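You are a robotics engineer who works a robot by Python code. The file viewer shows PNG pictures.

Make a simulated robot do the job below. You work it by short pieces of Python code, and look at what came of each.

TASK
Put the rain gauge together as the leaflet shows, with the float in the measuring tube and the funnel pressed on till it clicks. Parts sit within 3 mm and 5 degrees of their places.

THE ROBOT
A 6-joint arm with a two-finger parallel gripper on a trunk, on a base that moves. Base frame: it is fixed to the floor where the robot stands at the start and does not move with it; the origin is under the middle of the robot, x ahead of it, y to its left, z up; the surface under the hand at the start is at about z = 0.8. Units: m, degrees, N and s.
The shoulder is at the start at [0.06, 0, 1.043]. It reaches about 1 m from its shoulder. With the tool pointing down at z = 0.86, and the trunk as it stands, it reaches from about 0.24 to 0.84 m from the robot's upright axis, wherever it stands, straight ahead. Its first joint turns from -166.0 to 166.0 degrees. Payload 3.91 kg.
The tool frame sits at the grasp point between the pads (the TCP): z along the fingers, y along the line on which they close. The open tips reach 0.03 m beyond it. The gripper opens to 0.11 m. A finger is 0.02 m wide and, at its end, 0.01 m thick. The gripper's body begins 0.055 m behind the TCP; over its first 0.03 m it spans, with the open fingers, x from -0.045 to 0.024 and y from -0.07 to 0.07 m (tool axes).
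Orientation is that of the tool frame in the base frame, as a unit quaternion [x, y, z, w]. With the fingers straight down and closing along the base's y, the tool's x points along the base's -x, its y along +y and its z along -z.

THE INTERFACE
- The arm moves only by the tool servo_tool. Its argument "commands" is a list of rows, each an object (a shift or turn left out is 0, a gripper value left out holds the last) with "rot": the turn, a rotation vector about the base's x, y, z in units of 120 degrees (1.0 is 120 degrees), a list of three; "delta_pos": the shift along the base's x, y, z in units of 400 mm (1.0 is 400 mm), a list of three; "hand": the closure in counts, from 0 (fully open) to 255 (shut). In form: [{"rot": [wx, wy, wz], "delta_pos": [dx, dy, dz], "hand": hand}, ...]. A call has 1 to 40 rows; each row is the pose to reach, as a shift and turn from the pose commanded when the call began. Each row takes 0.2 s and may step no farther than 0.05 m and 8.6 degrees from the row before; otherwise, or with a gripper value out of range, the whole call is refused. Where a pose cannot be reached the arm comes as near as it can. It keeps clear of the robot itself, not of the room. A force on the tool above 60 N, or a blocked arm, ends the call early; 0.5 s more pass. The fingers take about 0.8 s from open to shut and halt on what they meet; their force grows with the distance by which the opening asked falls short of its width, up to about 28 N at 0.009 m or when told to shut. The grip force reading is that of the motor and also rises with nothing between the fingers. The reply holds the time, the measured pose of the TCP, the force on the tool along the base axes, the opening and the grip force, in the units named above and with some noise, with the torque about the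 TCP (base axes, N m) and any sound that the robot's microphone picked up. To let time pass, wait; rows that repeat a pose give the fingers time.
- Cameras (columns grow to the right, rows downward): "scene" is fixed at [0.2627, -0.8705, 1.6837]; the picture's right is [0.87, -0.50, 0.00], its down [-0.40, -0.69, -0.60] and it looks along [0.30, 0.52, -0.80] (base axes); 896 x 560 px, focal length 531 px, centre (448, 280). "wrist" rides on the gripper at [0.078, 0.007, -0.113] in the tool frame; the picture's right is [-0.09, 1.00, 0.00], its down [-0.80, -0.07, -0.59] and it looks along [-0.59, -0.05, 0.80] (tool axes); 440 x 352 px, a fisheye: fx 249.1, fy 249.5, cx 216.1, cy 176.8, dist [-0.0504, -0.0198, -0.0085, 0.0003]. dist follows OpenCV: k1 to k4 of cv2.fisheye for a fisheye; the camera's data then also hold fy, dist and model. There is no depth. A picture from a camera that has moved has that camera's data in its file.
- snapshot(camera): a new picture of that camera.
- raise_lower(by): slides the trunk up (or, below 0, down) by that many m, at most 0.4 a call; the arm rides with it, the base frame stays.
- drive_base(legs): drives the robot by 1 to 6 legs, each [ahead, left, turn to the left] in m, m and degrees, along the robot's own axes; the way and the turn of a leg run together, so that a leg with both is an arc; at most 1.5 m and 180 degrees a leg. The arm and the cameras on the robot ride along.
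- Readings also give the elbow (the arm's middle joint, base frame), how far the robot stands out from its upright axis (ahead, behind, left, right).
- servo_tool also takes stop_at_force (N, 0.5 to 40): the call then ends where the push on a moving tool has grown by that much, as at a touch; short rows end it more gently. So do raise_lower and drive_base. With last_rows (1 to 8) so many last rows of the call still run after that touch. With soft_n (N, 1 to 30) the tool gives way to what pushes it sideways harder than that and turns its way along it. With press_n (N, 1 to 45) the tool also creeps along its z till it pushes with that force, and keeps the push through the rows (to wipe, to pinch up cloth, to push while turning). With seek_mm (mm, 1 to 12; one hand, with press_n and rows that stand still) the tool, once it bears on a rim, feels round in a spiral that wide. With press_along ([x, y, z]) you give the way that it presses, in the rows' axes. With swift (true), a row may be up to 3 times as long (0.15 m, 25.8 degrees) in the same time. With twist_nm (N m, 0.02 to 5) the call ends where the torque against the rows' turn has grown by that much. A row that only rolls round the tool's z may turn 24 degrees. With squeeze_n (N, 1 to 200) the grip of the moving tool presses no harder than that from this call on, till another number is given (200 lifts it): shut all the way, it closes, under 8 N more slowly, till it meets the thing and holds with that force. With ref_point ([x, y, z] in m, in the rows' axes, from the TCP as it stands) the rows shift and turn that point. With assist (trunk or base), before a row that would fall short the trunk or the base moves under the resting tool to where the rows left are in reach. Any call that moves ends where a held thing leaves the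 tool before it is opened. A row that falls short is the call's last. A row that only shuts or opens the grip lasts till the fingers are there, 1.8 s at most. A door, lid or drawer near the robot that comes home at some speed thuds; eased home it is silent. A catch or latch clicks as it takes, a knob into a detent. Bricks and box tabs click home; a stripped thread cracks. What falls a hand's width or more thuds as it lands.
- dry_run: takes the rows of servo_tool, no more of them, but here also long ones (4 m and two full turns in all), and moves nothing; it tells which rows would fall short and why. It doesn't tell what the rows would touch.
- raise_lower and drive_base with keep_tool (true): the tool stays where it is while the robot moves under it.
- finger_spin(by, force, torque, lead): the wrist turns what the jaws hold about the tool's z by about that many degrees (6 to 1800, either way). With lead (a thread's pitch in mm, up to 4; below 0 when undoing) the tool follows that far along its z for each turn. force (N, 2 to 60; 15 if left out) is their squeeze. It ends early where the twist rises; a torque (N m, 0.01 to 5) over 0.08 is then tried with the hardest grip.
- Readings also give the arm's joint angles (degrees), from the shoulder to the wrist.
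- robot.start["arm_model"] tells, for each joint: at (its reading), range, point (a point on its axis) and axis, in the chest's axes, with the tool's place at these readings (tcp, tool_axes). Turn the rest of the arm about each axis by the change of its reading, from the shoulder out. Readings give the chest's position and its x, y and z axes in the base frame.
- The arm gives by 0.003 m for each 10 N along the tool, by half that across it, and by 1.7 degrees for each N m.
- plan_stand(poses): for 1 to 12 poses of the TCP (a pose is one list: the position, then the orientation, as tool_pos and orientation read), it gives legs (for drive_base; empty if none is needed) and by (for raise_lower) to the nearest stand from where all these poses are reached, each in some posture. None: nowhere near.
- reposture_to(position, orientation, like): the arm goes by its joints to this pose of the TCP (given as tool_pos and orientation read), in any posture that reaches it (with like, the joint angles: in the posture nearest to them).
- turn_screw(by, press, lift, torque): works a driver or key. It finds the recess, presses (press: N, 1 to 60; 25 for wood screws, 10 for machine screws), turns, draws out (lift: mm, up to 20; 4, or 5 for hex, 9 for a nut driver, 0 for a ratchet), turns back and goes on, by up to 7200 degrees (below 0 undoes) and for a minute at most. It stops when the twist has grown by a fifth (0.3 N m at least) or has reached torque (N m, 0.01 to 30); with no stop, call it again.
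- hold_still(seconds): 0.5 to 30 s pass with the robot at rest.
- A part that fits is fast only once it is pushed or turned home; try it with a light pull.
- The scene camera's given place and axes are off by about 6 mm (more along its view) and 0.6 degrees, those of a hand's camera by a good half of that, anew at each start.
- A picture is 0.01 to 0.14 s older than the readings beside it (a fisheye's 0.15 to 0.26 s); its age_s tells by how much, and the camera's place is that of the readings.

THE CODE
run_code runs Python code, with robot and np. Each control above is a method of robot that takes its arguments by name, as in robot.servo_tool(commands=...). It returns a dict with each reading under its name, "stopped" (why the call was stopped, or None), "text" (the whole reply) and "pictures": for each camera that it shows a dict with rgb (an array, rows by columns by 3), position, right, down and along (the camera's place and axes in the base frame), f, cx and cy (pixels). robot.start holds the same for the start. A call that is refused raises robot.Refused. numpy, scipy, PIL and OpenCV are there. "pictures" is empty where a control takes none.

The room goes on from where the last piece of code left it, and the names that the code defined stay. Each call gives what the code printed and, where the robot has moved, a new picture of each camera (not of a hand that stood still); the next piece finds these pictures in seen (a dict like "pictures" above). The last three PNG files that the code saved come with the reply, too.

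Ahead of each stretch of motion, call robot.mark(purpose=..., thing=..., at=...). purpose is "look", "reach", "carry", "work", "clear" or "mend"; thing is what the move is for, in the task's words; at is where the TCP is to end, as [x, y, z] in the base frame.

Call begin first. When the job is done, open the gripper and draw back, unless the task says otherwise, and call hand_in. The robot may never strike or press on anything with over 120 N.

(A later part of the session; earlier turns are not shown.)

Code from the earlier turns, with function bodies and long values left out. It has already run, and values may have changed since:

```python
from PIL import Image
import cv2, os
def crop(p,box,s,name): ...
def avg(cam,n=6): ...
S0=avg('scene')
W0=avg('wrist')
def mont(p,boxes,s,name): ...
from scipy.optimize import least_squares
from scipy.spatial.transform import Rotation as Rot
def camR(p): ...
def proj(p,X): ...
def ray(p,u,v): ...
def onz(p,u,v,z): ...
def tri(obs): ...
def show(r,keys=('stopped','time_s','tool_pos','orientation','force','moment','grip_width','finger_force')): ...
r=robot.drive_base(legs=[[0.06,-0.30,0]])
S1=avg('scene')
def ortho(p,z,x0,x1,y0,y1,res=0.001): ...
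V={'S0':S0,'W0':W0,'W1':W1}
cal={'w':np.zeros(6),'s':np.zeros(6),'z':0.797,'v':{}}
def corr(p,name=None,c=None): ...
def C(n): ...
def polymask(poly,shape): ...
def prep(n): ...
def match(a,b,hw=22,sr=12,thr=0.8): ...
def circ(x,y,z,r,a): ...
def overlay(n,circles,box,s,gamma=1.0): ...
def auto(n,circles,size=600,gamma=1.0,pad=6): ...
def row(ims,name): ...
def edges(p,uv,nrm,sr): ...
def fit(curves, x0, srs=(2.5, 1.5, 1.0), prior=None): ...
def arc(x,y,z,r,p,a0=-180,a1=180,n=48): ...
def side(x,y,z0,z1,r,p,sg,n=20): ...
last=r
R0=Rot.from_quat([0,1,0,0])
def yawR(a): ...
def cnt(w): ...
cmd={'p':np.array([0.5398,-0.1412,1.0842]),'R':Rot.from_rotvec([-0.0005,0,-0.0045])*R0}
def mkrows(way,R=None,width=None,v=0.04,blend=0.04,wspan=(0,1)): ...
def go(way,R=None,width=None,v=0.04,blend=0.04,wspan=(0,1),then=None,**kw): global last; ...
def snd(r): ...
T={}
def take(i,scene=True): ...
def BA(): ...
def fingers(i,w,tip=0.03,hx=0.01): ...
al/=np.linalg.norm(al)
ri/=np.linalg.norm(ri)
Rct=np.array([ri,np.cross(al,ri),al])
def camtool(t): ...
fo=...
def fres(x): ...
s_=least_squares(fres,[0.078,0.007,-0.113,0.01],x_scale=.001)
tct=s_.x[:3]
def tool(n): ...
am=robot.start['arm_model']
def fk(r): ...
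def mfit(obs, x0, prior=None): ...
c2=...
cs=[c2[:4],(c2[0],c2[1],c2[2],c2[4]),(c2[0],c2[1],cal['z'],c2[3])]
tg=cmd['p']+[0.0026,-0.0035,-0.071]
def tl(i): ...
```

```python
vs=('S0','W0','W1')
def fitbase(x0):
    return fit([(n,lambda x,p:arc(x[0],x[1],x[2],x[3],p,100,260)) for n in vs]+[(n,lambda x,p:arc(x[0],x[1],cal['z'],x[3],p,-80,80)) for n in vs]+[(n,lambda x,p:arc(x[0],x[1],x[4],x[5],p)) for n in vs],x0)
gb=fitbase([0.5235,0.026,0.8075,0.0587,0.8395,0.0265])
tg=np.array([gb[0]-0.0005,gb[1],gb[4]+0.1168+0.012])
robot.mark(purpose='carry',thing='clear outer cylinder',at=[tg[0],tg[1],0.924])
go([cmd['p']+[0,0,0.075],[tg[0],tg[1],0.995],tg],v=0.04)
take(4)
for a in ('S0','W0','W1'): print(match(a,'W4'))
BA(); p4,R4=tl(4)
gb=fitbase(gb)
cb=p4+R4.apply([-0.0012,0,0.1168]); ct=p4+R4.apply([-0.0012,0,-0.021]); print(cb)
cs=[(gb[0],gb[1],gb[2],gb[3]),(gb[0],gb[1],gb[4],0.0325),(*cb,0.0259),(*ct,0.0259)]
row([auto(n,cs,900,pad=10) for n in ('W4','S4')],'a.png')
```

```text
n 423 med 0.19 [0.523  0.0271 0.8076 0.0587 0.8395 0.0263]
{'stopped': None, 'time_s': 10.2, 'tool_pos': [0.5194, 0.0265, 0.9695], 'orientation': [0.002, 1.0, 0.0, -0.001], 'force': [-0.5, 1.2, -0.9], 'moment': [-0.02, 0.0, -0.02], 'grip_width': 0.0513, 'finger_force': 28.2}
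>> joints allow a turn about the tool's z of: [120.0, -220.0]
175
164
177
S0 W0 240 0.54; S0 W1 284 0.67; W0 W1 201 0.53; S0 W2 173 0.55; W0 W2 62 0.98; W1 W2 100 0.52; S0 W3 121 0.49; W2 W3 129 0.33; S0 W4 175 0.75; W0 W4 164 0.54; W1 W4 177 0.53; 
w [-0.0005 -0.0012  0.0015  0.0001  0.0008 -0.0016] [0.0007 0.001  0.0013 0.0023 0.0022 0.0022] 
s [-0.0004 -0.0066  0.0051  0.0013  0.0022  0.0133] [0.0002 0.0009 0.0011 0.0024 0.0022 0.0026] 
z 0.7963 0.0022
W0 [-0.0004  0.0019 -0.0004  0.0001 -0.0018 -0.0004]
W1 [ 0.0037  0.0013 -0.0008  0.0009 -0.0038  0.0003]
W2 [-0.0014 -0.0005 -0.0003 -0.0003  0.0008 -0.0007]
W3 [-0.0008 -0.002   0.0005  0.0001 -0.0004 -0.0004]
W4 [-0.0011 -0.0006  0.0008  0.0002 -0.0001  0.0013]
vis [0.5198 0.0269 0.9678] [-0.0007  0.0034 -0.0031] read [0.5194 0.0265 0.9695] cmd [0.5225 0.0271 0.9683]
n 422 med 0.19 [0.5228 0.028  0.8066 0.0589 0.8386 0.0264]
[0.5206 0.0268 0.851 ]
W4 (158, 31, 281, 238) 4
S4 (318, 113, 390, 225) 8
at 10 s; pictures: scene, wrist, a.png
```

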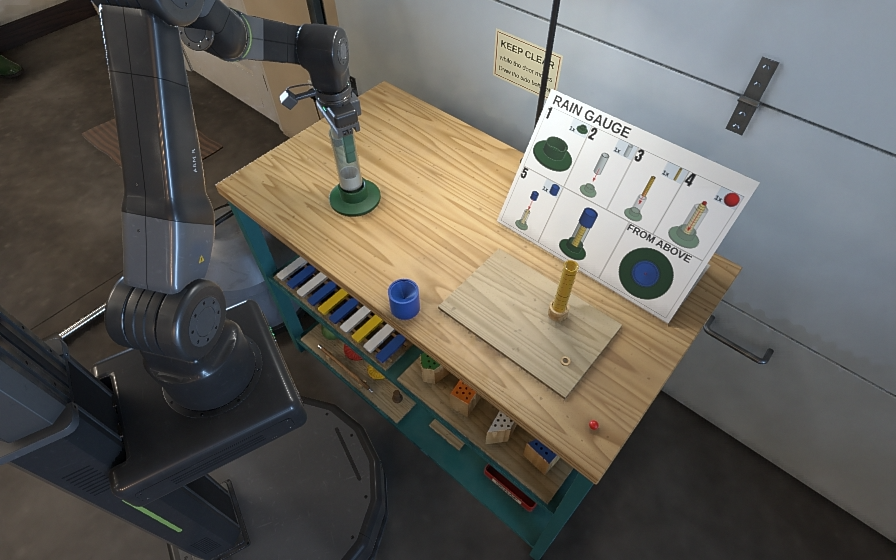

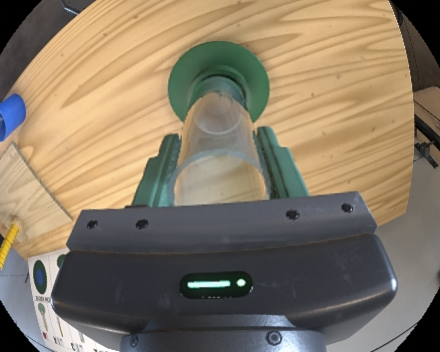

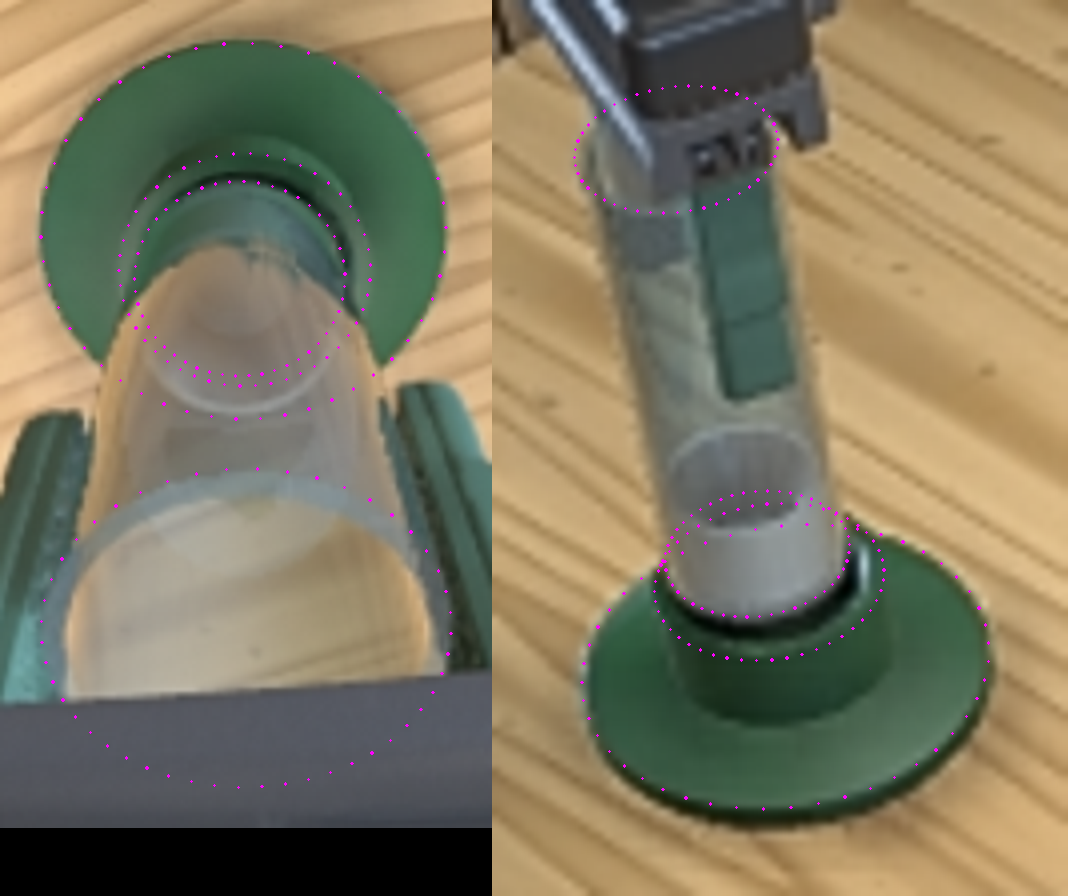

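```python
def steps(offs,hand=None,**kw):
    global last
    rows=[{'delta_pos':(np.array(o)/0.4).tolist()} for o in offs]
    if hand is not None:
        for r_ in rows: r_['hand']=hand
    p0=np.array(last['tool_pos'])
    last=robot.servo_tool(commands=rows,**kw)
    if last['stopped'] is None and not ({'press_n','soft_n'}&set(kw)): cmd['p']=cmd['p']+offs[-1]
    else: cmd['p']=cmd['p']+np.array(last['tool_pos'])-p0
    show(last); snd(last); print('moved',np.array(last['tool_pos'])-p0); return last
robot.mark(purpose='carry',thing='clear outer cylinder',at=[0.522,0.028,0.924])
steps([[0.002,0.001,-d/1000] for d in (4,8,11,13,15,18,22,26,30,34,38,41,43,45,47,49)],stop_at_force=8)
take(5)
p5,R5=tl(5)
cb=p5+R5.apply([-0.0012,0,0.1168]); ct=p5+R5.apply([-0.0012,0,-0.021]); print(cb)
cs=[(gb[0],gb[1],gb[2],gb[3]),(gb[0],gb[1],gb[4],0.0325),(*ct,0.0259)]
row([auto(n,cs,900,pad=10) for n in ('W5','S5')],'a.png')
```

```text
{'stopped': "stopped in row 13: the force on the tool changed by as much as was asked; the commanded pose now lies on the row's line, as far along as the tool got", 'time_s': 13.3, 'tool_pos': [0.5238, 0.0271, 0.9328], 'orientation': [0.002, 1.0, 0.002, -0.004], 'force': [-2.8, 0.9, 0.3], 'moment': [0.08, 0.17, 0.02], 'grip_width': 0.0513, 'finger_force': 28.1}
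>> joints allow a turn about the tool's z of: [120.0, -210.0]
>> stopped in row 13: the force on the tool changed by as much as was asked; the commanded pose now lies on the row's line, as far along as the tool got
moved [ 0.0044  0.0006 -0.0367]
vis [0.5228 0.0278 0.931 ] [ 0.0044  0.0078 -0.003 ] read [0.5238 0.0271 0.9328] cmd [0.5269 0.0277 0.9316]
[0.5231 0.0283 0.8141]
W5 (150, 32, 285, 238) 4
S5 (319, 127, 390, 225) 9
at 13 s; pictures: scene, wrist, a.png
```

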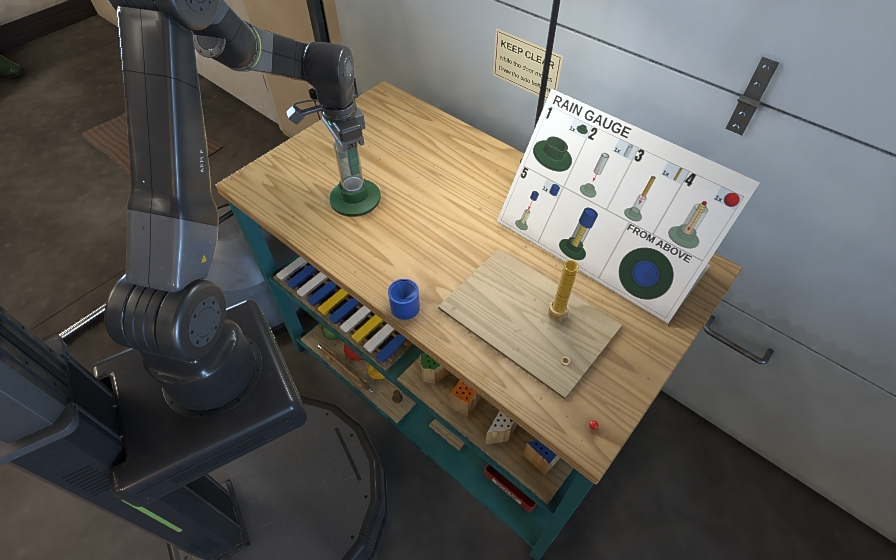

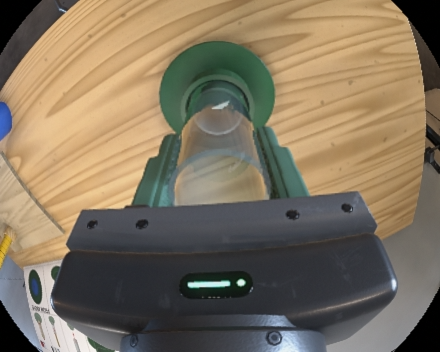

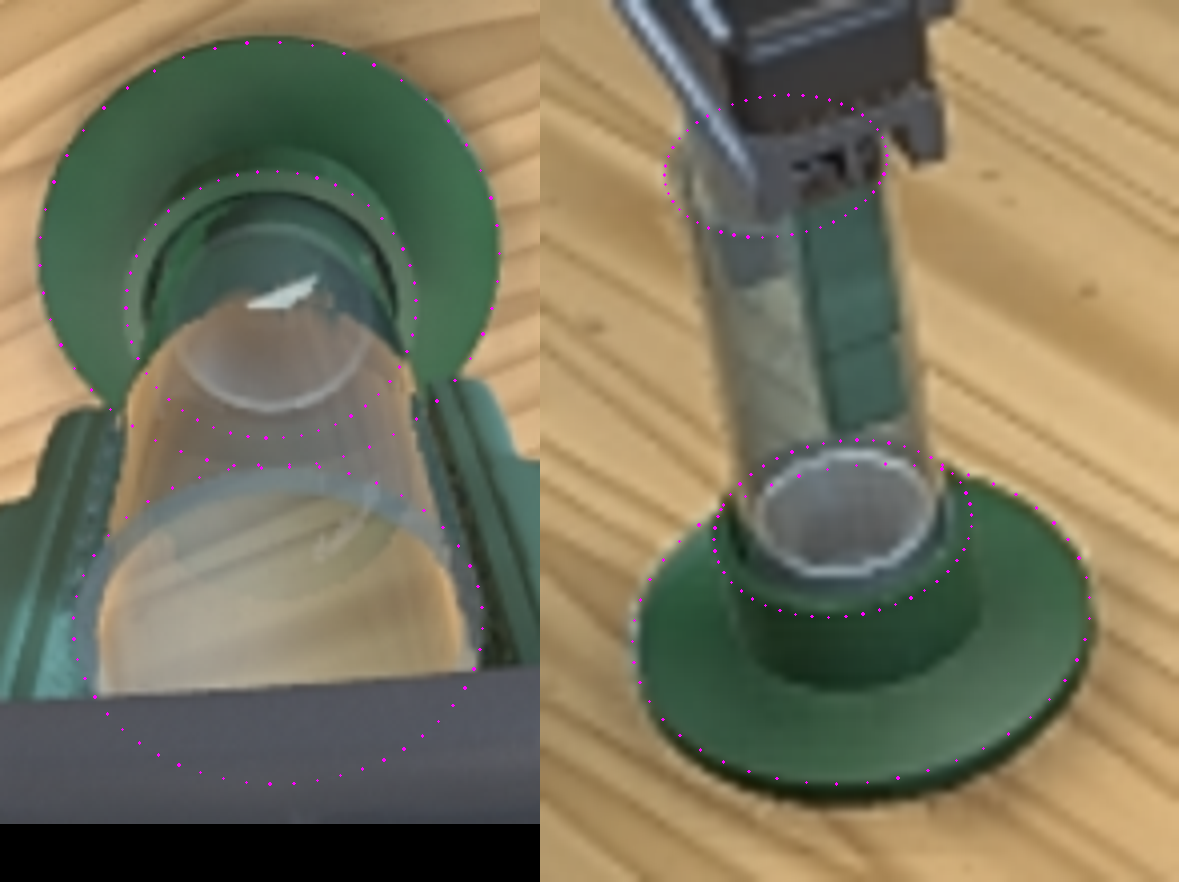

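```python
fl=fit([(n,lambda x,p:arc(gb[0],gb[1],x[0],gb[5],p,125,235)) for n in vs],[0.809],srs=(3,1.5))
cs=[(gb[0],gb[1],fl[0],gb[5]),(gb[0],gb[1],gb[4],gb[5])]
row([auto(n,cs,450,0.6) for n in vs],'a.png')
for a in ('S0','W4'): print(match(a,'W5'))
BA(); p5,R5=tl(5); p3,_=tl(3); print('foot z',p5[2]-p3[2]+cal['z'])
```

```text
n 130 med 0.1 [0.8131]
S0 (335, 171, 372, 208) 12
W0 (115, 83, 162, 131) 9
W1 (300, 37, 347, 83) 9
168
186
S0 W0 240 0.54; S0 W1 284 0.67; W0 W1 201 0.54; S0 W2 173 0.55; W0 W2 62 0.98; W1 W2 100 0.52; S0 W3 121 0.49; W2 W3 129 0.33; S0 W4 175 0.76; W0 W4 164 0.56; W1 W4 177 0.54; S0 W5 168 0.59; W4 W5 186 0.3; 
w [-0.0007 -0.0011  0.0006  0.0001  0.0007 -0.0017] [0.0006 0.0009 0.0011 0.0023 0.0022 0.0022] 
s [-0.0004 -0.007   0.0045  0.0016  0.0022  0.0134] [0.0002 0.0007 0.001  0.0024 0.0022 0.0026] 
z 0.7964 0.0022
W0 [ 0.0001  0.002  -0.0004 -0.0002 -0.002  -0.0004]
W1 [ 0.0042  0.0014 -0.0009  0.0009 -0.0039  0.0003]
W2 [-0.001  -0.0004 -0.0004 -0.0004  0.0007 -0.0007]
W3 [-0.0004 -0.0019  0.0005  0.0001 -0.0004 -0.0004]
W4 [-0.0006 -0.0003  0.0007 -0.     -0.0003  0.0013]
W5 [-0.0023 -0.0008  0.0004  0.0003  0.0002 -0.    ]
vis [0.523  0.0281 0.9309] [ 0.0022  0.0069 -0.0026] read [0.5238 0.0271 0.9328] cmd [0.5269 0.0277 0.9316]
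vis [ 0.6628 -0.2373  0.914 ] [ 0.0008  0.0025 -0.002 ] read [ 0.6633 -0.2402  0.9161] cmd [ 0.6646 -0.2375  0.914 ]
foot z 0.8133464755101046
at 13 s; pictures: a.png
```

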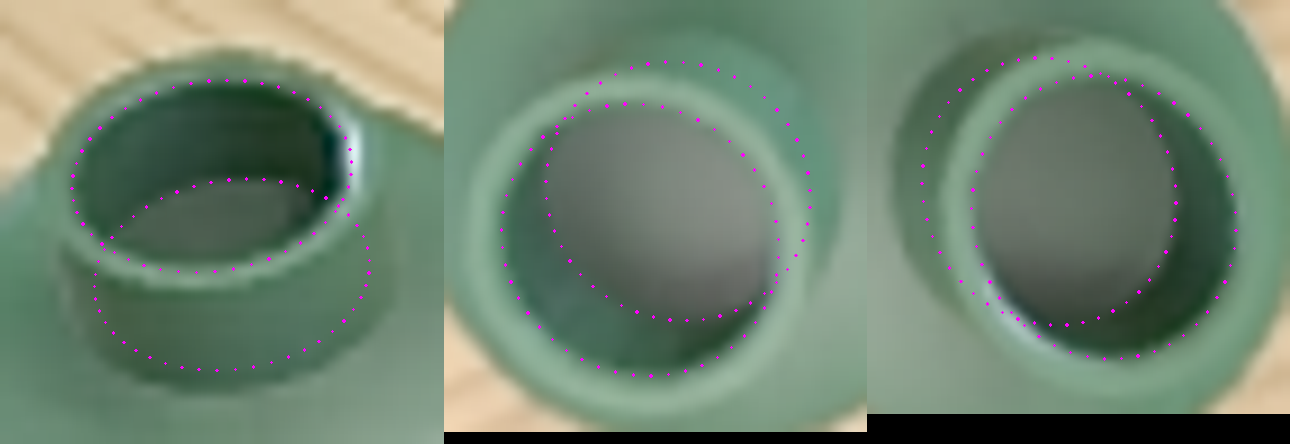

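```python
def side2(A,B,r,p,sg,t0=0,t1=1,n=30):
    A=np.array(A);B=np.array(B); a=(B-A)/np.linalg.norm(B-A); d=p['position']-A; d-=a*(d@a); D=np.linalg.norm(d); d/=D
    e=d*r/D+sg*np.cross(a,d)*np.sqrt(1-(r/D)**2); return A+np.linspace(t0,t1,n)[:,None]*(B-A)+r*e
s,w1=C('S0'),C('W1')
tt,e1=tri([(s,540+(838-495)/11,255+120/11),(w1,160/3,685/3)]); bl,e2=tri([(s,580+(1141-990)/11,410+163/11),(w1,42/3,481/3)]); print(tt,e1,bl,e2)
vv=('S0','W1','W2','W3')
tu=fit([(n,lambda x,p,sg=sg:side2([x[4],x[5],0.83],x[:3],x[3],p,sg,.08,.85)) for n in vv for sg in (1,-1)]+[(n,lambda x,p:arc(*x[:4],p,100,260,20)) for n in vv[:3]],[*tt,0.012,tt[0],tt[1]])
cs=[tu[:4],(tu[4],tu[5],0.83,tu[3]),(tu[4],tu[5],0.8024,0.018)]
row([auto(n,cs,650) for n in vv[::2]],'a.png')
row([auto(n,cs,650) for n in vv[1::2]],'b.png')
```

```text
[ 0.7329 -0.4713  0.9529] [0.0004, 0.0004] [ 0.648  -0.6838  0.8051] [0.0001, 0.0001]
n 277 med 0.21 [ 0.732  -0.4727  0.9549  0.012   0.7316 -0.4717]
S0 (542, 254, 585, 329) 8
W2 (13, 136, 88, 233) 6
W1 (41, 167, 94, 239) 9
W3 (-8, 160, 70, 276) 5
at 13 s; pictures: a.png, b.png
```

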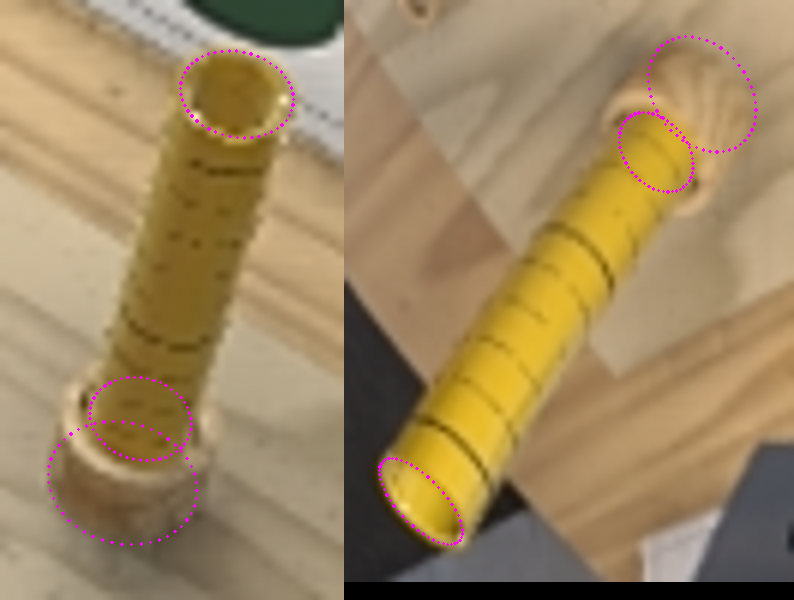

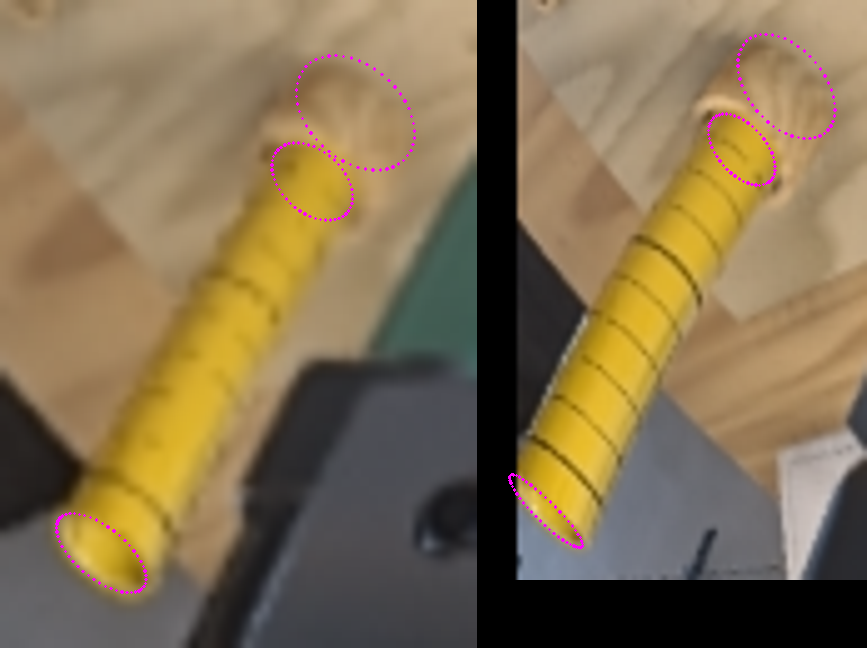

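```python
cmd['p']=np.array([0.5245,0.0281,0.9316])
def leave(way,w_open,w_end,R=None,wspan=(0.4,0.9),v=0.04,**kw):
    global last
    last=dict(last,grip_width=w_open)
    rows=[{'delta_pos':[0,0,0],'hand':cnt(w_open)}]+mkrows(way,R,w_end,v,0.03,wspan)
    last=robot.servo_tool(commands=rows,**kw)
    if last['stopped'] is None:
        cmd['p']=np.array(way[-1],float)
        if R is not None: cmd['R']=R
    else: cmd['p']=np.array(last['tool_pos'])
    show(last); snd(last)
robot.mark(purpose='clear',thing='clear outer cylinder',at=cmd['p'].tolist())
last=robot.servo_tool(commands=[{'hand':cnt(0.072)}]); show(last); snd(last)
robot.mark(purpose='reach',thing='measuring tube',at=[0.732,-0.472,0.972])
go([cmd['p']+[0,0,0.095],[0.733,-0.4722,1.03],[0.733,-0.4722,1.003]],width=0.05,wspan=(0.4,0.9),v=0.045,blend=0.03)
take(6)
for a in ('S0','W1','W2'): print(match(a,'W6'))
BA(); p6,R6=tl(6)
vv=('S0','W1','W2','W6')
tu=fit([(n,lambda x,p,sg=sg:side2([x[4],x[5],0.83],x[:3],x[3],p,sg,.08,.85)) for n in vv for sg in (1,-1)]+[(n,lambda x,p:arc(*x[:4],p,100,260,20)) for n in vv[:3]]+[('W6',lambda x,p:arc(*x[:4],p,90,270,60))],tu)
cs=[tu[:4],(tu[4],tu[5],0.83,tu[3]),(tu[4],tu[5],0.8024,0.018)]
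row([auto('W6',cs,800,pad=25),auto('S6',[(gb[0],gb[1],gb[2],gb[3]),(gb[0],gb[1],0.951,0.0259)],800)],'a.png')
print(tu[:3]-p6)
```

```text
{'stopped': None, 'time_s': 14.1, 'tool_pos': [0.524, 0.0281, 0.9319], 'orientation': [0.002, 1.0, -0.001, -0.001], 'force': [0.3, -0.1, -0.3], 'moment': [0.02, -0.02, 0.0], 'grip_width': 0.0722, 'finger_force': 0.1}
>> mean force: [-1.33, 0.7, -0.1]
>> joints allow a turn about the tool's z of: [120.0, -210.0]
{'stopped': None, 'time_s': 18.5, 'tool_pos': [0.7303, -0.4738, 1.0029], 'orientation': [0.0, 1.0, 0.002, 0.0], 'force': [-0.1, 0.6, -0.1], 'moment': [-0.03, -0.01, 0.01], 'grip_width': 0.051, 'finger_force': 0.0}
>> joints allow a turn about the tool's z of: [180.0, -160.0]
55
63
38
S0 W0 240 0.54; S0 W1 284 0.67; W0 W1 201 0.57; S0 W2 173 0.54; W0 W2 62 0.97; W1 W2 100 0.59; S0 W3 121 0.51; W2 W3 129 0.33; S0 W4 175 0.77; W0 W4 164 0.56; W1 W4 177 0.56; S0 W5 168 0.57; W4 W5 186 0.31; S0 W6 55 0.84; W1 W6 63 1.03; W2 W6 38 0.8; 
w [-0.0007 -0.0001 -0.0008  0.0003  0.0004 -0.0019] [0.0006 0.0007 0.0009 0.0023 0.0022 0.0022] 
s [-0.0006 -0.008   0.0032  0.0031  0.0024  0.011 ] [0.0002 0.0005 0.0007 0.0023 0.0022 0.0024] 
z 0.7959 0.0022
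W0 [ 0.      0.0019 -0.0005 -0.0007 -0.0017 -0.    ]
W1 [ 0.0042  0.0014 -0.001   0.001  -0.0042  0.0007]
W2 [-0.001  -0.0007 -0.0006  0.0001  0.0005 -0.0006]
W3 [-0.0006 -0.0022  0.0002  0.0006 -0.0007 -0.0004]
W4 [-0.0006 -0.0004  0.0007 -0.0002 -0.0003  0.0014]
W5 [-0.0023 -0.0008  0.0003  0.0001  0.0003  0.    ]
W6 [ 0.0002  0.0006  0.0009 -0.0007  0.0005 -0.0012]
vis [ 0.7304 -0.4715  1.0019] [ 0.0025 -0.0016  0.0009] read [ 0.7303 -0.4738  1.0029] cmd [ 0.733  -0.4722  1.003 ]
n 309 med 0.25 [ 0.7332 -0.4728  0.9549  0.012   0.7322 -0.473 ]
W6 (175, 43, 258, 174) 6
S6 (323, 132, 387, 220) 9
[ 0.0028 -0.0013 -0.0469]
at 19 s; pictures: scene, wrist, a.png
```

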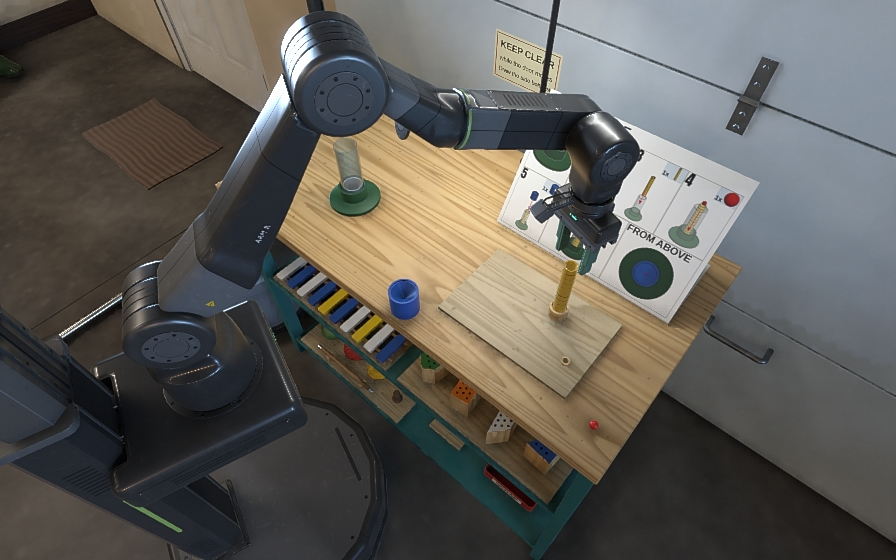

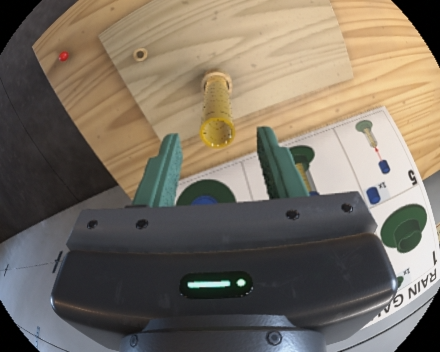

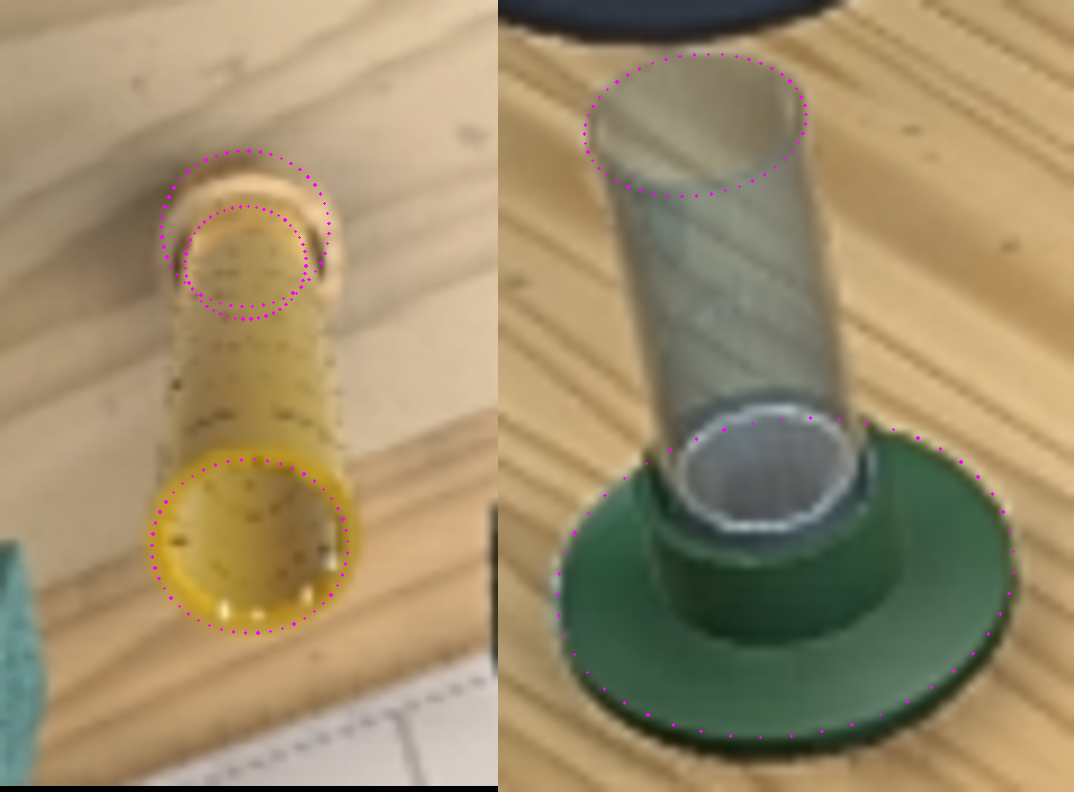

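```python
t2=mfit([('W6',np.array([[152,540],[362,538],[257,446],[255,637]])/6+[175,43],lambda x:x),('S0',(np.array([[757,115],[920,125],[835,53],[840,188]])-[495,0])/11+[540,255],lambda x:x)],tu[:4])
t2=fit([('W6',lambda x,p:arc(*x[:4],p,-180,180,60))]+[(n,lambda x,p:arc(*x[:4],p,90,270,20)) for n in ('S0','W2')],t2,srs=(1,0.8))
print(t2[:3]-p6)
row([auto(n,[t2,(*t2[:3],t2[3]-0.0025)],450) for n in ('W6','S0','W2')],'a.png')
cs=[(c2[0],c2[1],cal['z']+0.004,0.0135),(c2[0],c2[1],cal['z']+0.03,0.022)]
row([auto(n,cs,450) for n in ('S0','W1','W0')],'b.png')
# leaflet, rectified from the scene picture
src=np.float32([[551.5,89],[760,182],[668,323],[497.5,221]])-0.5; dst=np.float32([[0,0],[1400,0],[1400,1000],[0,1000]])
Image.fromarray(np.clip(cv2.warpPerspective(S0['rgb'].astype(np.float32),cv2.getPerspectiveTransform(src,dst),(1400,1000),flags=cv2.INTER_CUBIC),0,255).astype(np.uint8)).save('c.png')
```

```text
[ 0.7338 -0.472   0.9526  0.0132] [-0.2 -0.2  0.2  0.2 -0.1 -0.4  0.3  0.3]
n 90 med 0.19 [ 0.7325 -0.4721  0.9546  0.0129]
[ 0.0021 -0.0006 -0.0472]
W6 (193, 111, 241, 155) 9
S0 (557, 253, 585, 278) 16
W2 (12, 205, 40, 233) 16
S0 (449, 227, 483, 261) 13
W1 (151, 127, 188, 164) 12
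W0 (40, 167, 69, 198) 14
at 19 s; pictures: a.png, b.png, c.png
```

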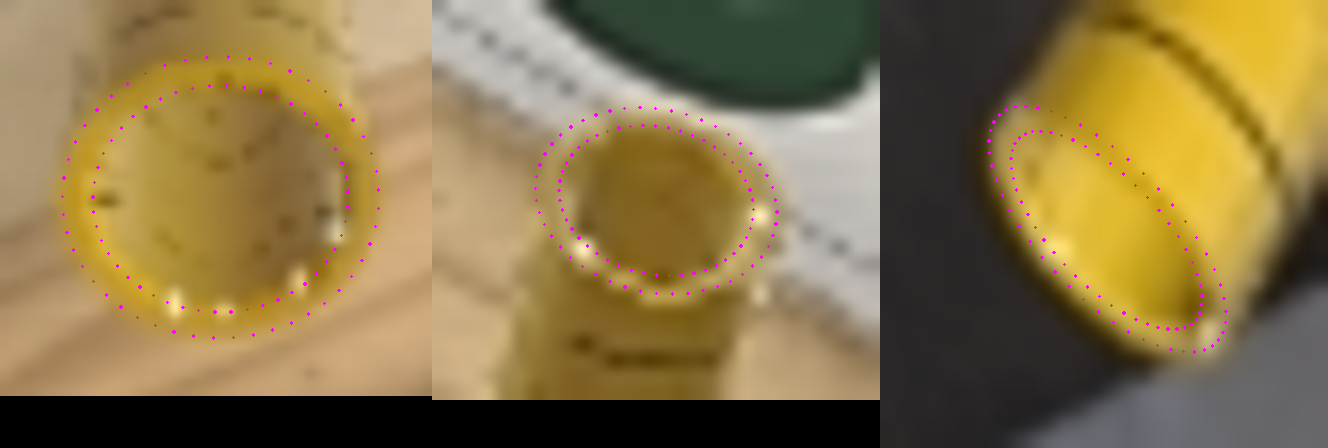

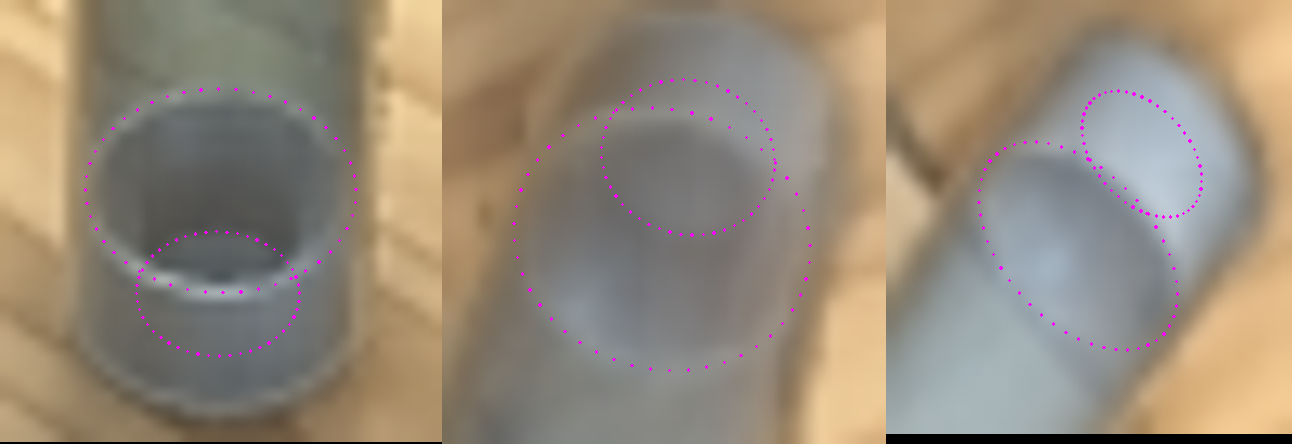

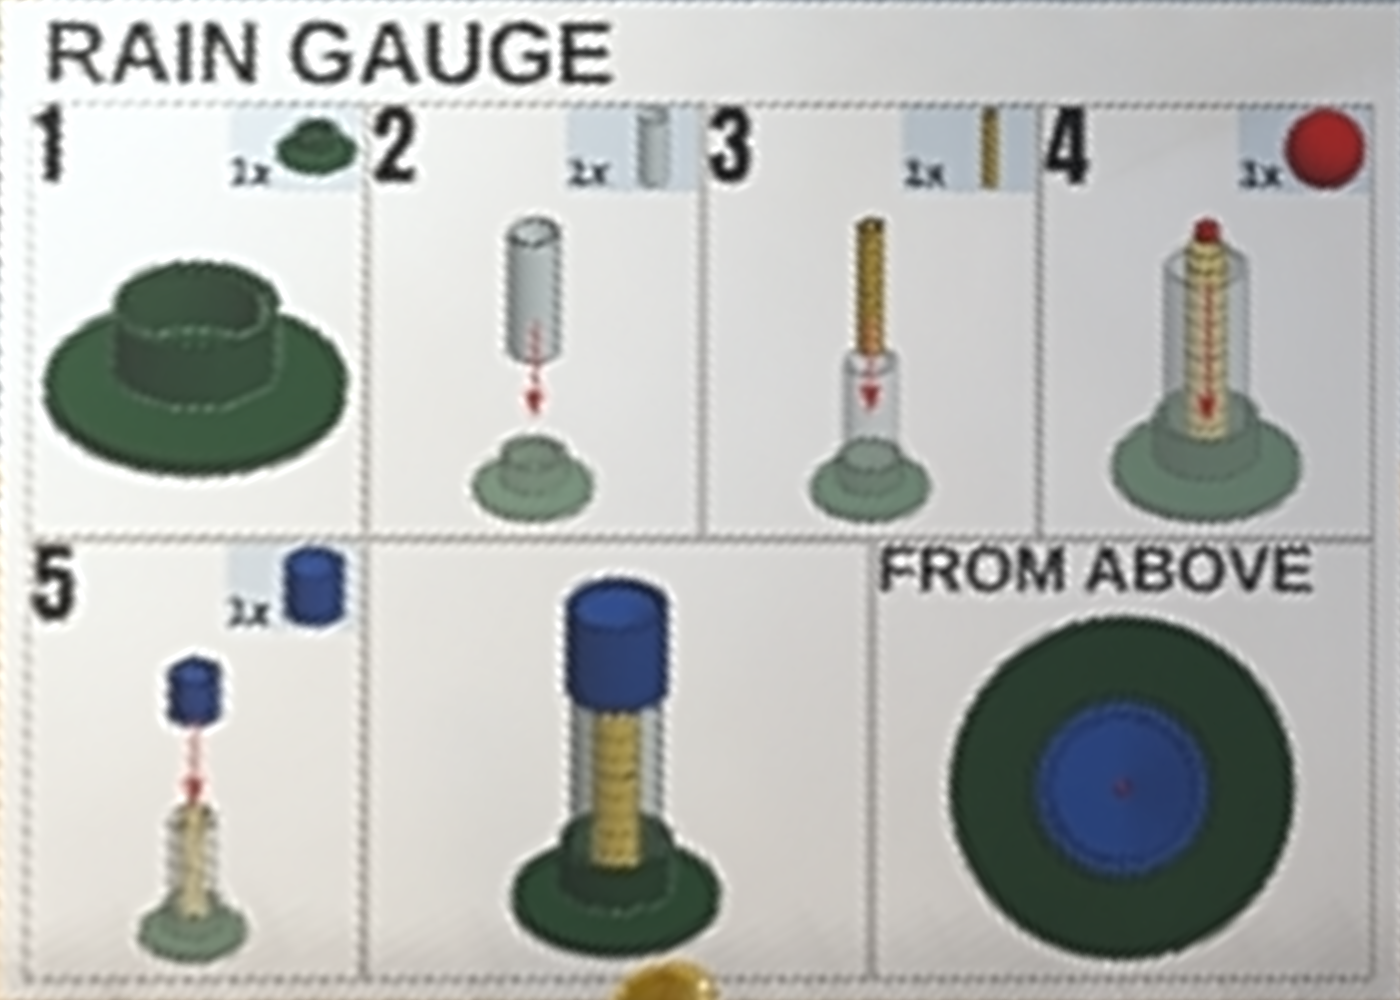

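```python
tg=cmd['p']+[0.0024,-0.0006,-0.031]
robot.mark(purpose='reach',thing='measuring tube',at=tg.tolist())
go([tg],v=0.02,then=255)
take(7)
for a in ('S0','W6'): print(match(a,'W7'))
BA(); p7,R7=tl(7)
cs=[t2[:4],(tu[4],tu[5],0.83,0.0129),(tu[4],tu[5],0.8024,0.018)]
row([auto('W7',cs+[fingers(7,last['grip_width'])-T[7][0]+p7],800,pad=15),auto('S7',cs,800)],'a.png')
print(t2[:3]-p7)
```

```text
{'stopped': None, 'time_s': 20.8, 'tool_pos': [0.7344, -0.4742, 0.9734], 'orientation': [0.0, 1.0, 0.002, -0.002], 'force': [-0.8, -0.9, 1.0], 'moment': [0.0, -0.01, -0.03], 'grip_width': 0.0244, 'finger_force': 28.3}
>> joints allow a turn about the tool's z of: [180.0, -160.0]
31
66
S0 W0 240 0.55; S0 W1 284 0.67; W0 W1 201 0.57; S0 W2 173 0.54; W0 W2 62 0.97; W1 W2 100 0.59; S0 W3 121 0.51; W2 W3 129 0.34; S0 W4 175 0.77; W0 W4 164 0.55; W1 W4 177 0.56; S0 W5 168 0.58; W4 W5 186 0.3; S0 W6 55 0.72; W1 W6 63 1.09; W2 W6 38 0.79; S0 W7 31 0.63; W6 W7 66 0.27; 
w [-0.0006  0.     -0.0008  0.0004  0.0004 -0.002 ] [0.0006 0.0007 0.0008 0.0023 0.0022 0.0022] 
s [-0.0006 -0.008   0.0033  0.0034  0.0025  0.0102] [0.0002 0.0005 0.0006 0.0023 0.0022 0.0024] 
z 0.7957 0.0022
W0 [-0.0001  0.0018 -0.0006 -0.0007 -0.0015  0.0001]
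W1 [ 0.0042  0.0013 -0.001   0.001  -0.0043  0.0008]
W2 [-0.0011 -0.0008 -0.0007  0.0002  0.0003 -0.0006]
W3 [-0.0007 -0.0024  0.0001  0.0007 -0.0009 -0.0004]
W4 [-0.0007 -0.0004  0.0006 -0.0002 -0.0002  0.0015]
W5 [-0.0023 -0.0009  0.0003  0.0001  0.0003  0.    ]
W6 [ 0.0001  0.0004  0.0007 -0.0006  0.0002 -0.0012]
W7 [ 0.0004  0.0009  0.0006 -0.0001  0.0005 -0.0002]
vis [ 0.7339 -0.4712  0.9704] [0.0038 0.0021 0.0005] read [ 0.7344 -0.4742  0.9734] cmd [ 0.7354 -0.4728  0.972 ]
W7 (168, 56, 267, 222) 4
S7 (542, 253, 585, 329) 10
[-0.0013 -0.0009 -0.0158]
at 21 s; pictures: scene, wrist, a.png
```

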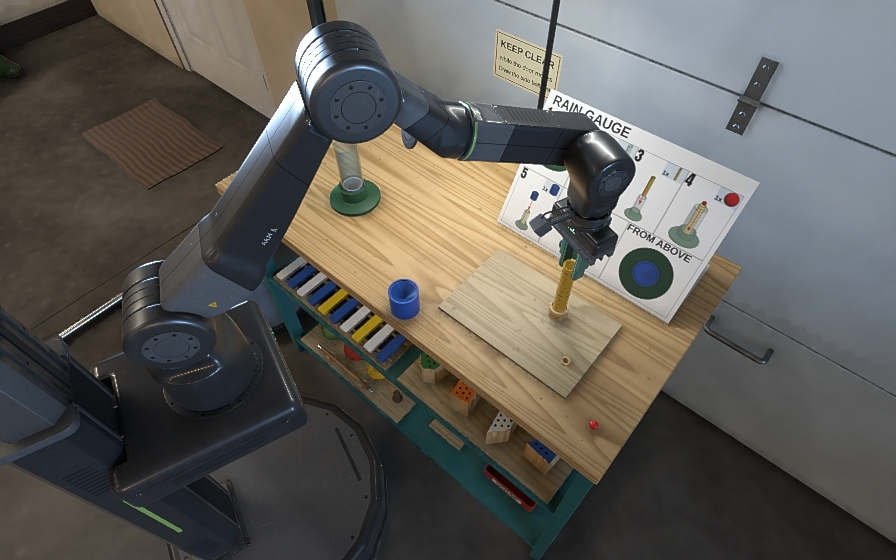

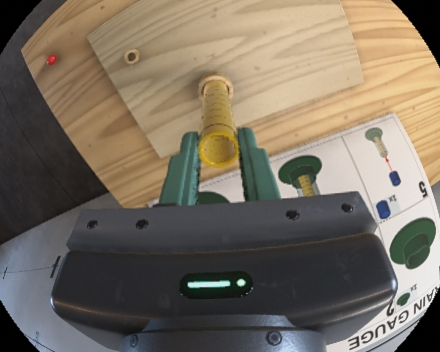

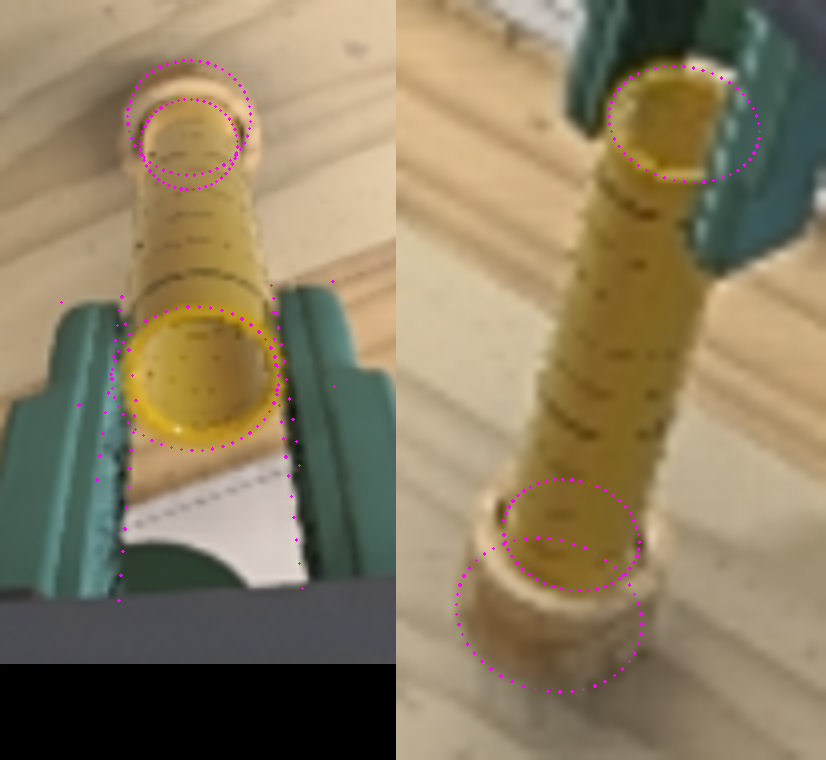

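```python
way=[cmd['p']+[0,0,0.16],[0.526,0.028,1.165],[0.526,0.028,1.134]]
print(robot.dry_run(commands=mkrows(way))['text'])
robot.mark(purpose='carry',thing='measuring tube',at=[0.524,0.028,0.985])
go(way,v=0.04,blend=0.07)
take(8)
for a in ('S0','W0','W4'): print(match(a,'W8'))
BA(); p8,R8=tl(8)
cb=p8+R8.apply([0.0013,0,0.168]); ct=p8+R8.apply([0.0013,0,0.0165]); print(cb)
cs=[(gb[0],gb[1],gb[2],gb[3]),(gb[0],gb[1],0.951,0.0259),(*cb,0.0127),(*ct,0.0127)]
row([auto(n,cs,1000,pad=10) for n in ('W8','S8')],'a.png')
```

```text
every row is in reach
{'stopped': None, 'time_s': 25.9, 'tool_pos': [0.524, 0.0278, 1.1333], 'orientation': [0.0, 1.0, 0.001, -0.002], 'force': [-0.2, 0.2, 0.0], 'moment': [0.01, 0.0, 0.03], 'grip_width': 0.0244, 'finger_force': 27.7}
>> joints allow a turn about the tool's z of: [120.0, -210.0]
274
205
205
S0 W0 240 0.55; S0 W1 284 0.67; W0 W1 201 0.58; S0 W2 173 0.55; W0 W2 62 0.93; W1 W2 100 0.57; S0 W3 121 0.52; W2 W3 129 0.34; S0 W4 175 0.77; W0 W4 164 0.55; W1 W4 177 0.55; S0 W5 168 0.56; W4 W5 186 0.3; S0 W6 55 0.74; W1 W6 63 1.09; W2 W6 38 0.8; S0 W7 31 0.66; W6 W7 66 0.27; S0 W8 274 0.6; W0 W8 205 0.41; W4 W8 205 0.36; 
w [-0.0005  0.0003 -0.001   0.0003  0.0005 -0.0018] [0.0005 0.0006 0.0007 0.0023 0.0022 0.0022] 
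s [-0.0006 -0.0081  0.0031  0.0035  0.0024  0.0112] [0.0002 0.0004 0.0005 0.0023 0.0022 0.0024] 
z 0.7959 0.0022
W0 [-0.0001  0.0017 -0.0007 -0.0006 -0.0022 -0.    ]
W1 [ 0.0041  0.0012 -0.0012  0.0011 -0.0046  0.0007]
W2 [-0.0012 -0.0009 -0.0008  0.0002  0.0002 -0.0006]
W3 [-0.0008 -0.0025 -0.      0.0006 -0.001  -0.0004]
W4 [-0.0008 -0.0005  0.0004 -0.0001 -0.0007  0.0014]
W5 [-0.0024 -0.0011  0.0001  0.0001 -0.0001  0.    ]
W6 [ 0.0001  0.0004  0.0006 -0.0006  0.0003 -0.0012]
W7 [ 0.0004  0.0009  0.0006 -0.0002  0.0006 -0.0002]
W8 [ 0.0005  0.0008  0.0012 -0.      0.001   0.0003]
vis [0.5255 0.0302 1.1312] [0.0019 0.0019 0.0005] read [0.524  0.0278 1.1333] cmd [0.526 0.028 1.134]
[0.5239 0.0305 0.9632]
W8 (172, 21, 259, 178) 6
S8 (313, 60, 391, 224) 6
at 26 s; pictures: scene, wrist, a.png
```

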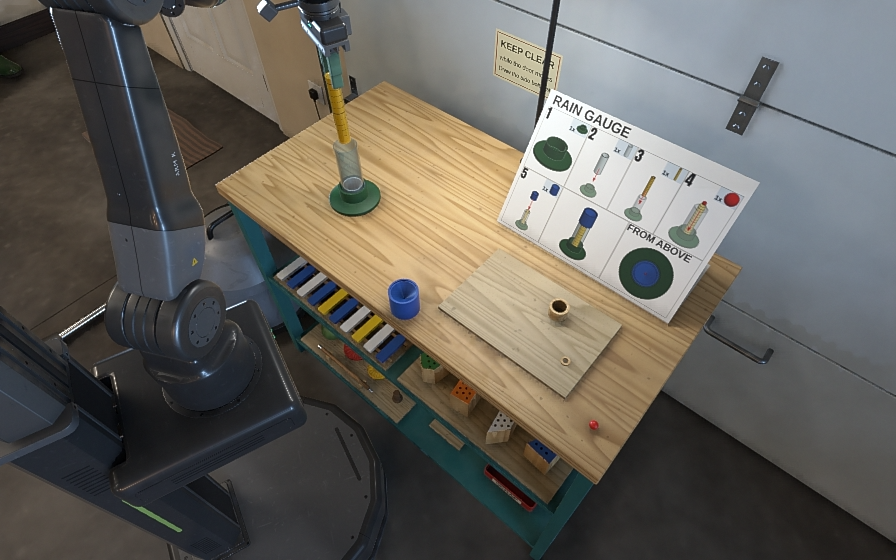

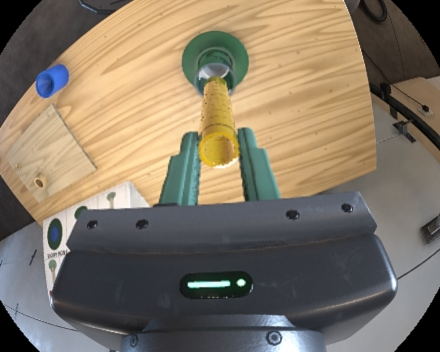

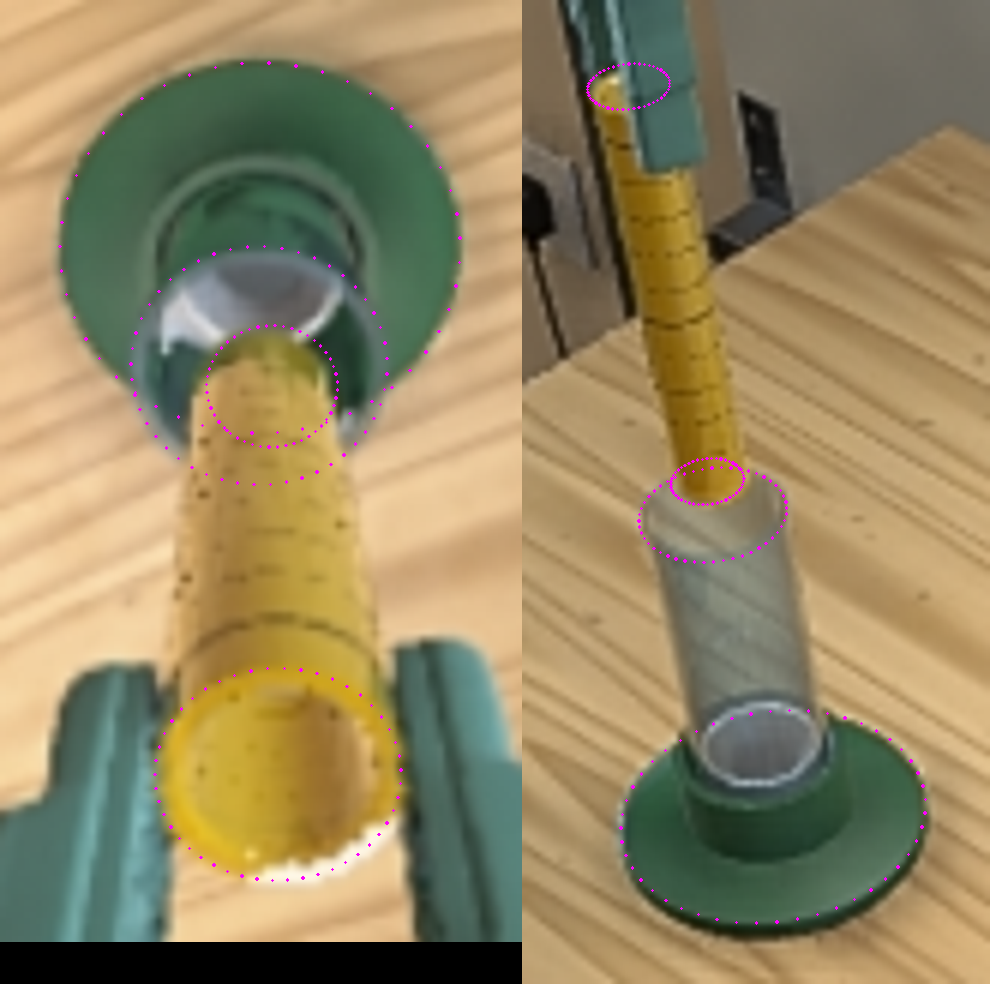

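```python
robot.mark(purpose='carry',thing='measuring tube',at=[0.524,0.027,0.985])
go([cmd['p']+[-0.0008,-0.0008,-0.115]],v=0.025)
if last['stopped'] is None and np.linalg.norm(last['force'])<3:
    steps([[0,0,-d/1000] for d in (4,8,12,16,20,24,27,29.5,31.5,33.5,35.5,37.5,39)],stop_at_force=7)
take(9)
for a in ('S0','W4'): print(match(a,'W9'))
BA(); p9,R9=tl(9)
cb=p9+R9.apply([0.0013,0,0.168]); ct=p9+R9.apply([0.0013,0,0.0165]); print(cb,ct)
cs=[(gb[0],gb[1],gb[2],gb[3]),(gb[0],gb[1],0.951,0.0259),(*ct,0.0127)]
row([auto(n,cs,1000,pad=10) for n in ('W9','S9')],'a.png')
```

```text
{'stopped': None, 'time_s': 27.7, 'tool_pos': [0.5247, 0.0267, 1.0188], 'orientation': [0.0, 1.0, 0.001, -0.002], 'force': [-0.2, -0.6, -0.3], 'moment': [0.01, 0.04, -0.06], 'grip_width': 0.0244, 'finger_force': 28.1}
>> joints allow a turn about the tool's z of: [120.0, -210.0]
{'stopped': "stopped in row 13: the force on the tool changed by as much as was asked; the commanded pose now lies on the row's line, as far along as the tool got", 'time_s': 30.7, 'tool_pos': [0.5243, 0.0264, 0.9876], 'orientation': [0.001, 1.0, 0.004, 0.001], 'force': [0.0, 0.4, -0.5], 'moment': [0.02, 0.04, 0.02], 'grip_width': 0.0244, 'finger_force': 28.3}
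>> joints allow a turn about the tool's z of: [120.0, -210.0]
>> stopped in row 13: the force on the tool changed by as much as was asked; the commanded pose now lies on the row's line, as far along as the tool got
moved [-0.0004 -0.0003 -0.0312]
203
197
S0 W0 240 0.55; S0 W1 284 0.67; W0 W1 201 0.58; S0 W2 173 0.55; W0 W2 62 0.96; W1 W2 100 0.57; S0 W3 121 0.51; W2 W3 129 0.34; S0 W4 175 0.78; W0 W4 164 0.56; W1 W4 177 0.55; S0 W5 168 0.57; W4 W5 186 0.3; S0 W6 55 0.76; W1 W6 63 1.1; W2 W6 38 0.81; S0 W7 31 0.69; W6 W7 66 0.27; S0 W8 274 0.6; W0 W8 205 0.41; W4 W8 205 0.36; S0 W9 203 0.61; W4 W9 197 0.33; 
w [-0.0005 -0.0002 -0.0002  0.0005  0.0007 -0.002 ] [0.0005 0.0006 0.0007 0.0023 0.0022 0.0022] 
s [-0.0006 -0.0076  0.0037  0.003   0.0021  0.011 ] [0.0002 0.0004 0.0005 0.0023 0.0022 0.0024] 
z 0.7961 0.0022
W0 [-0.0002  0.0017 -0.0006 -0.0003 -0.0019 -0.0001]
W1 [ 0.0039  0.0012 -0.0011  0.0012 -0.0044  0.0006]
W2 [-0.0014 -0.001  -0.0007  0.0003  0.0002 -0.0006]
W3 [-0.0009 -0.0025  0.0001  0.0007 -0.0009 -0.0004]
W4 [-0.0009 -0.0005  0.0006  0.0001 -0.0004  0.0014]
W5 [-0.0026 -0.0011  0.0002  0.0004  0.0001 -0.    ]
W6 [-0.      0.0004  0.0008 -0.0007  0.0003 -0.0013]
W7 [ 0.0003  0.0009  0.0007 -0.0002  0.0006 -0.0003]
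W8 [0.0004 0.0007 0.0013 0.0002 0.0012 0.0003]
W9 [ 0.0015  0.0002 -0.0013 -0.0009 -0.0008  0.0006]
vis [0.524  0.0265 0.9857] [ 0.0094 -0.0001  0.    ] read [0.5243 0.0264 0.9876] cmd [0.5248 0.0269 0.9878]
[0.5228 0.0281 0.8177] [0.5227 0.0267 0.9692]
W9 (159, 26, 276, 179) 6
S9 (319, 125, 391, 224) 10
at 31 s; pictures: scene, wrist, a.png
```

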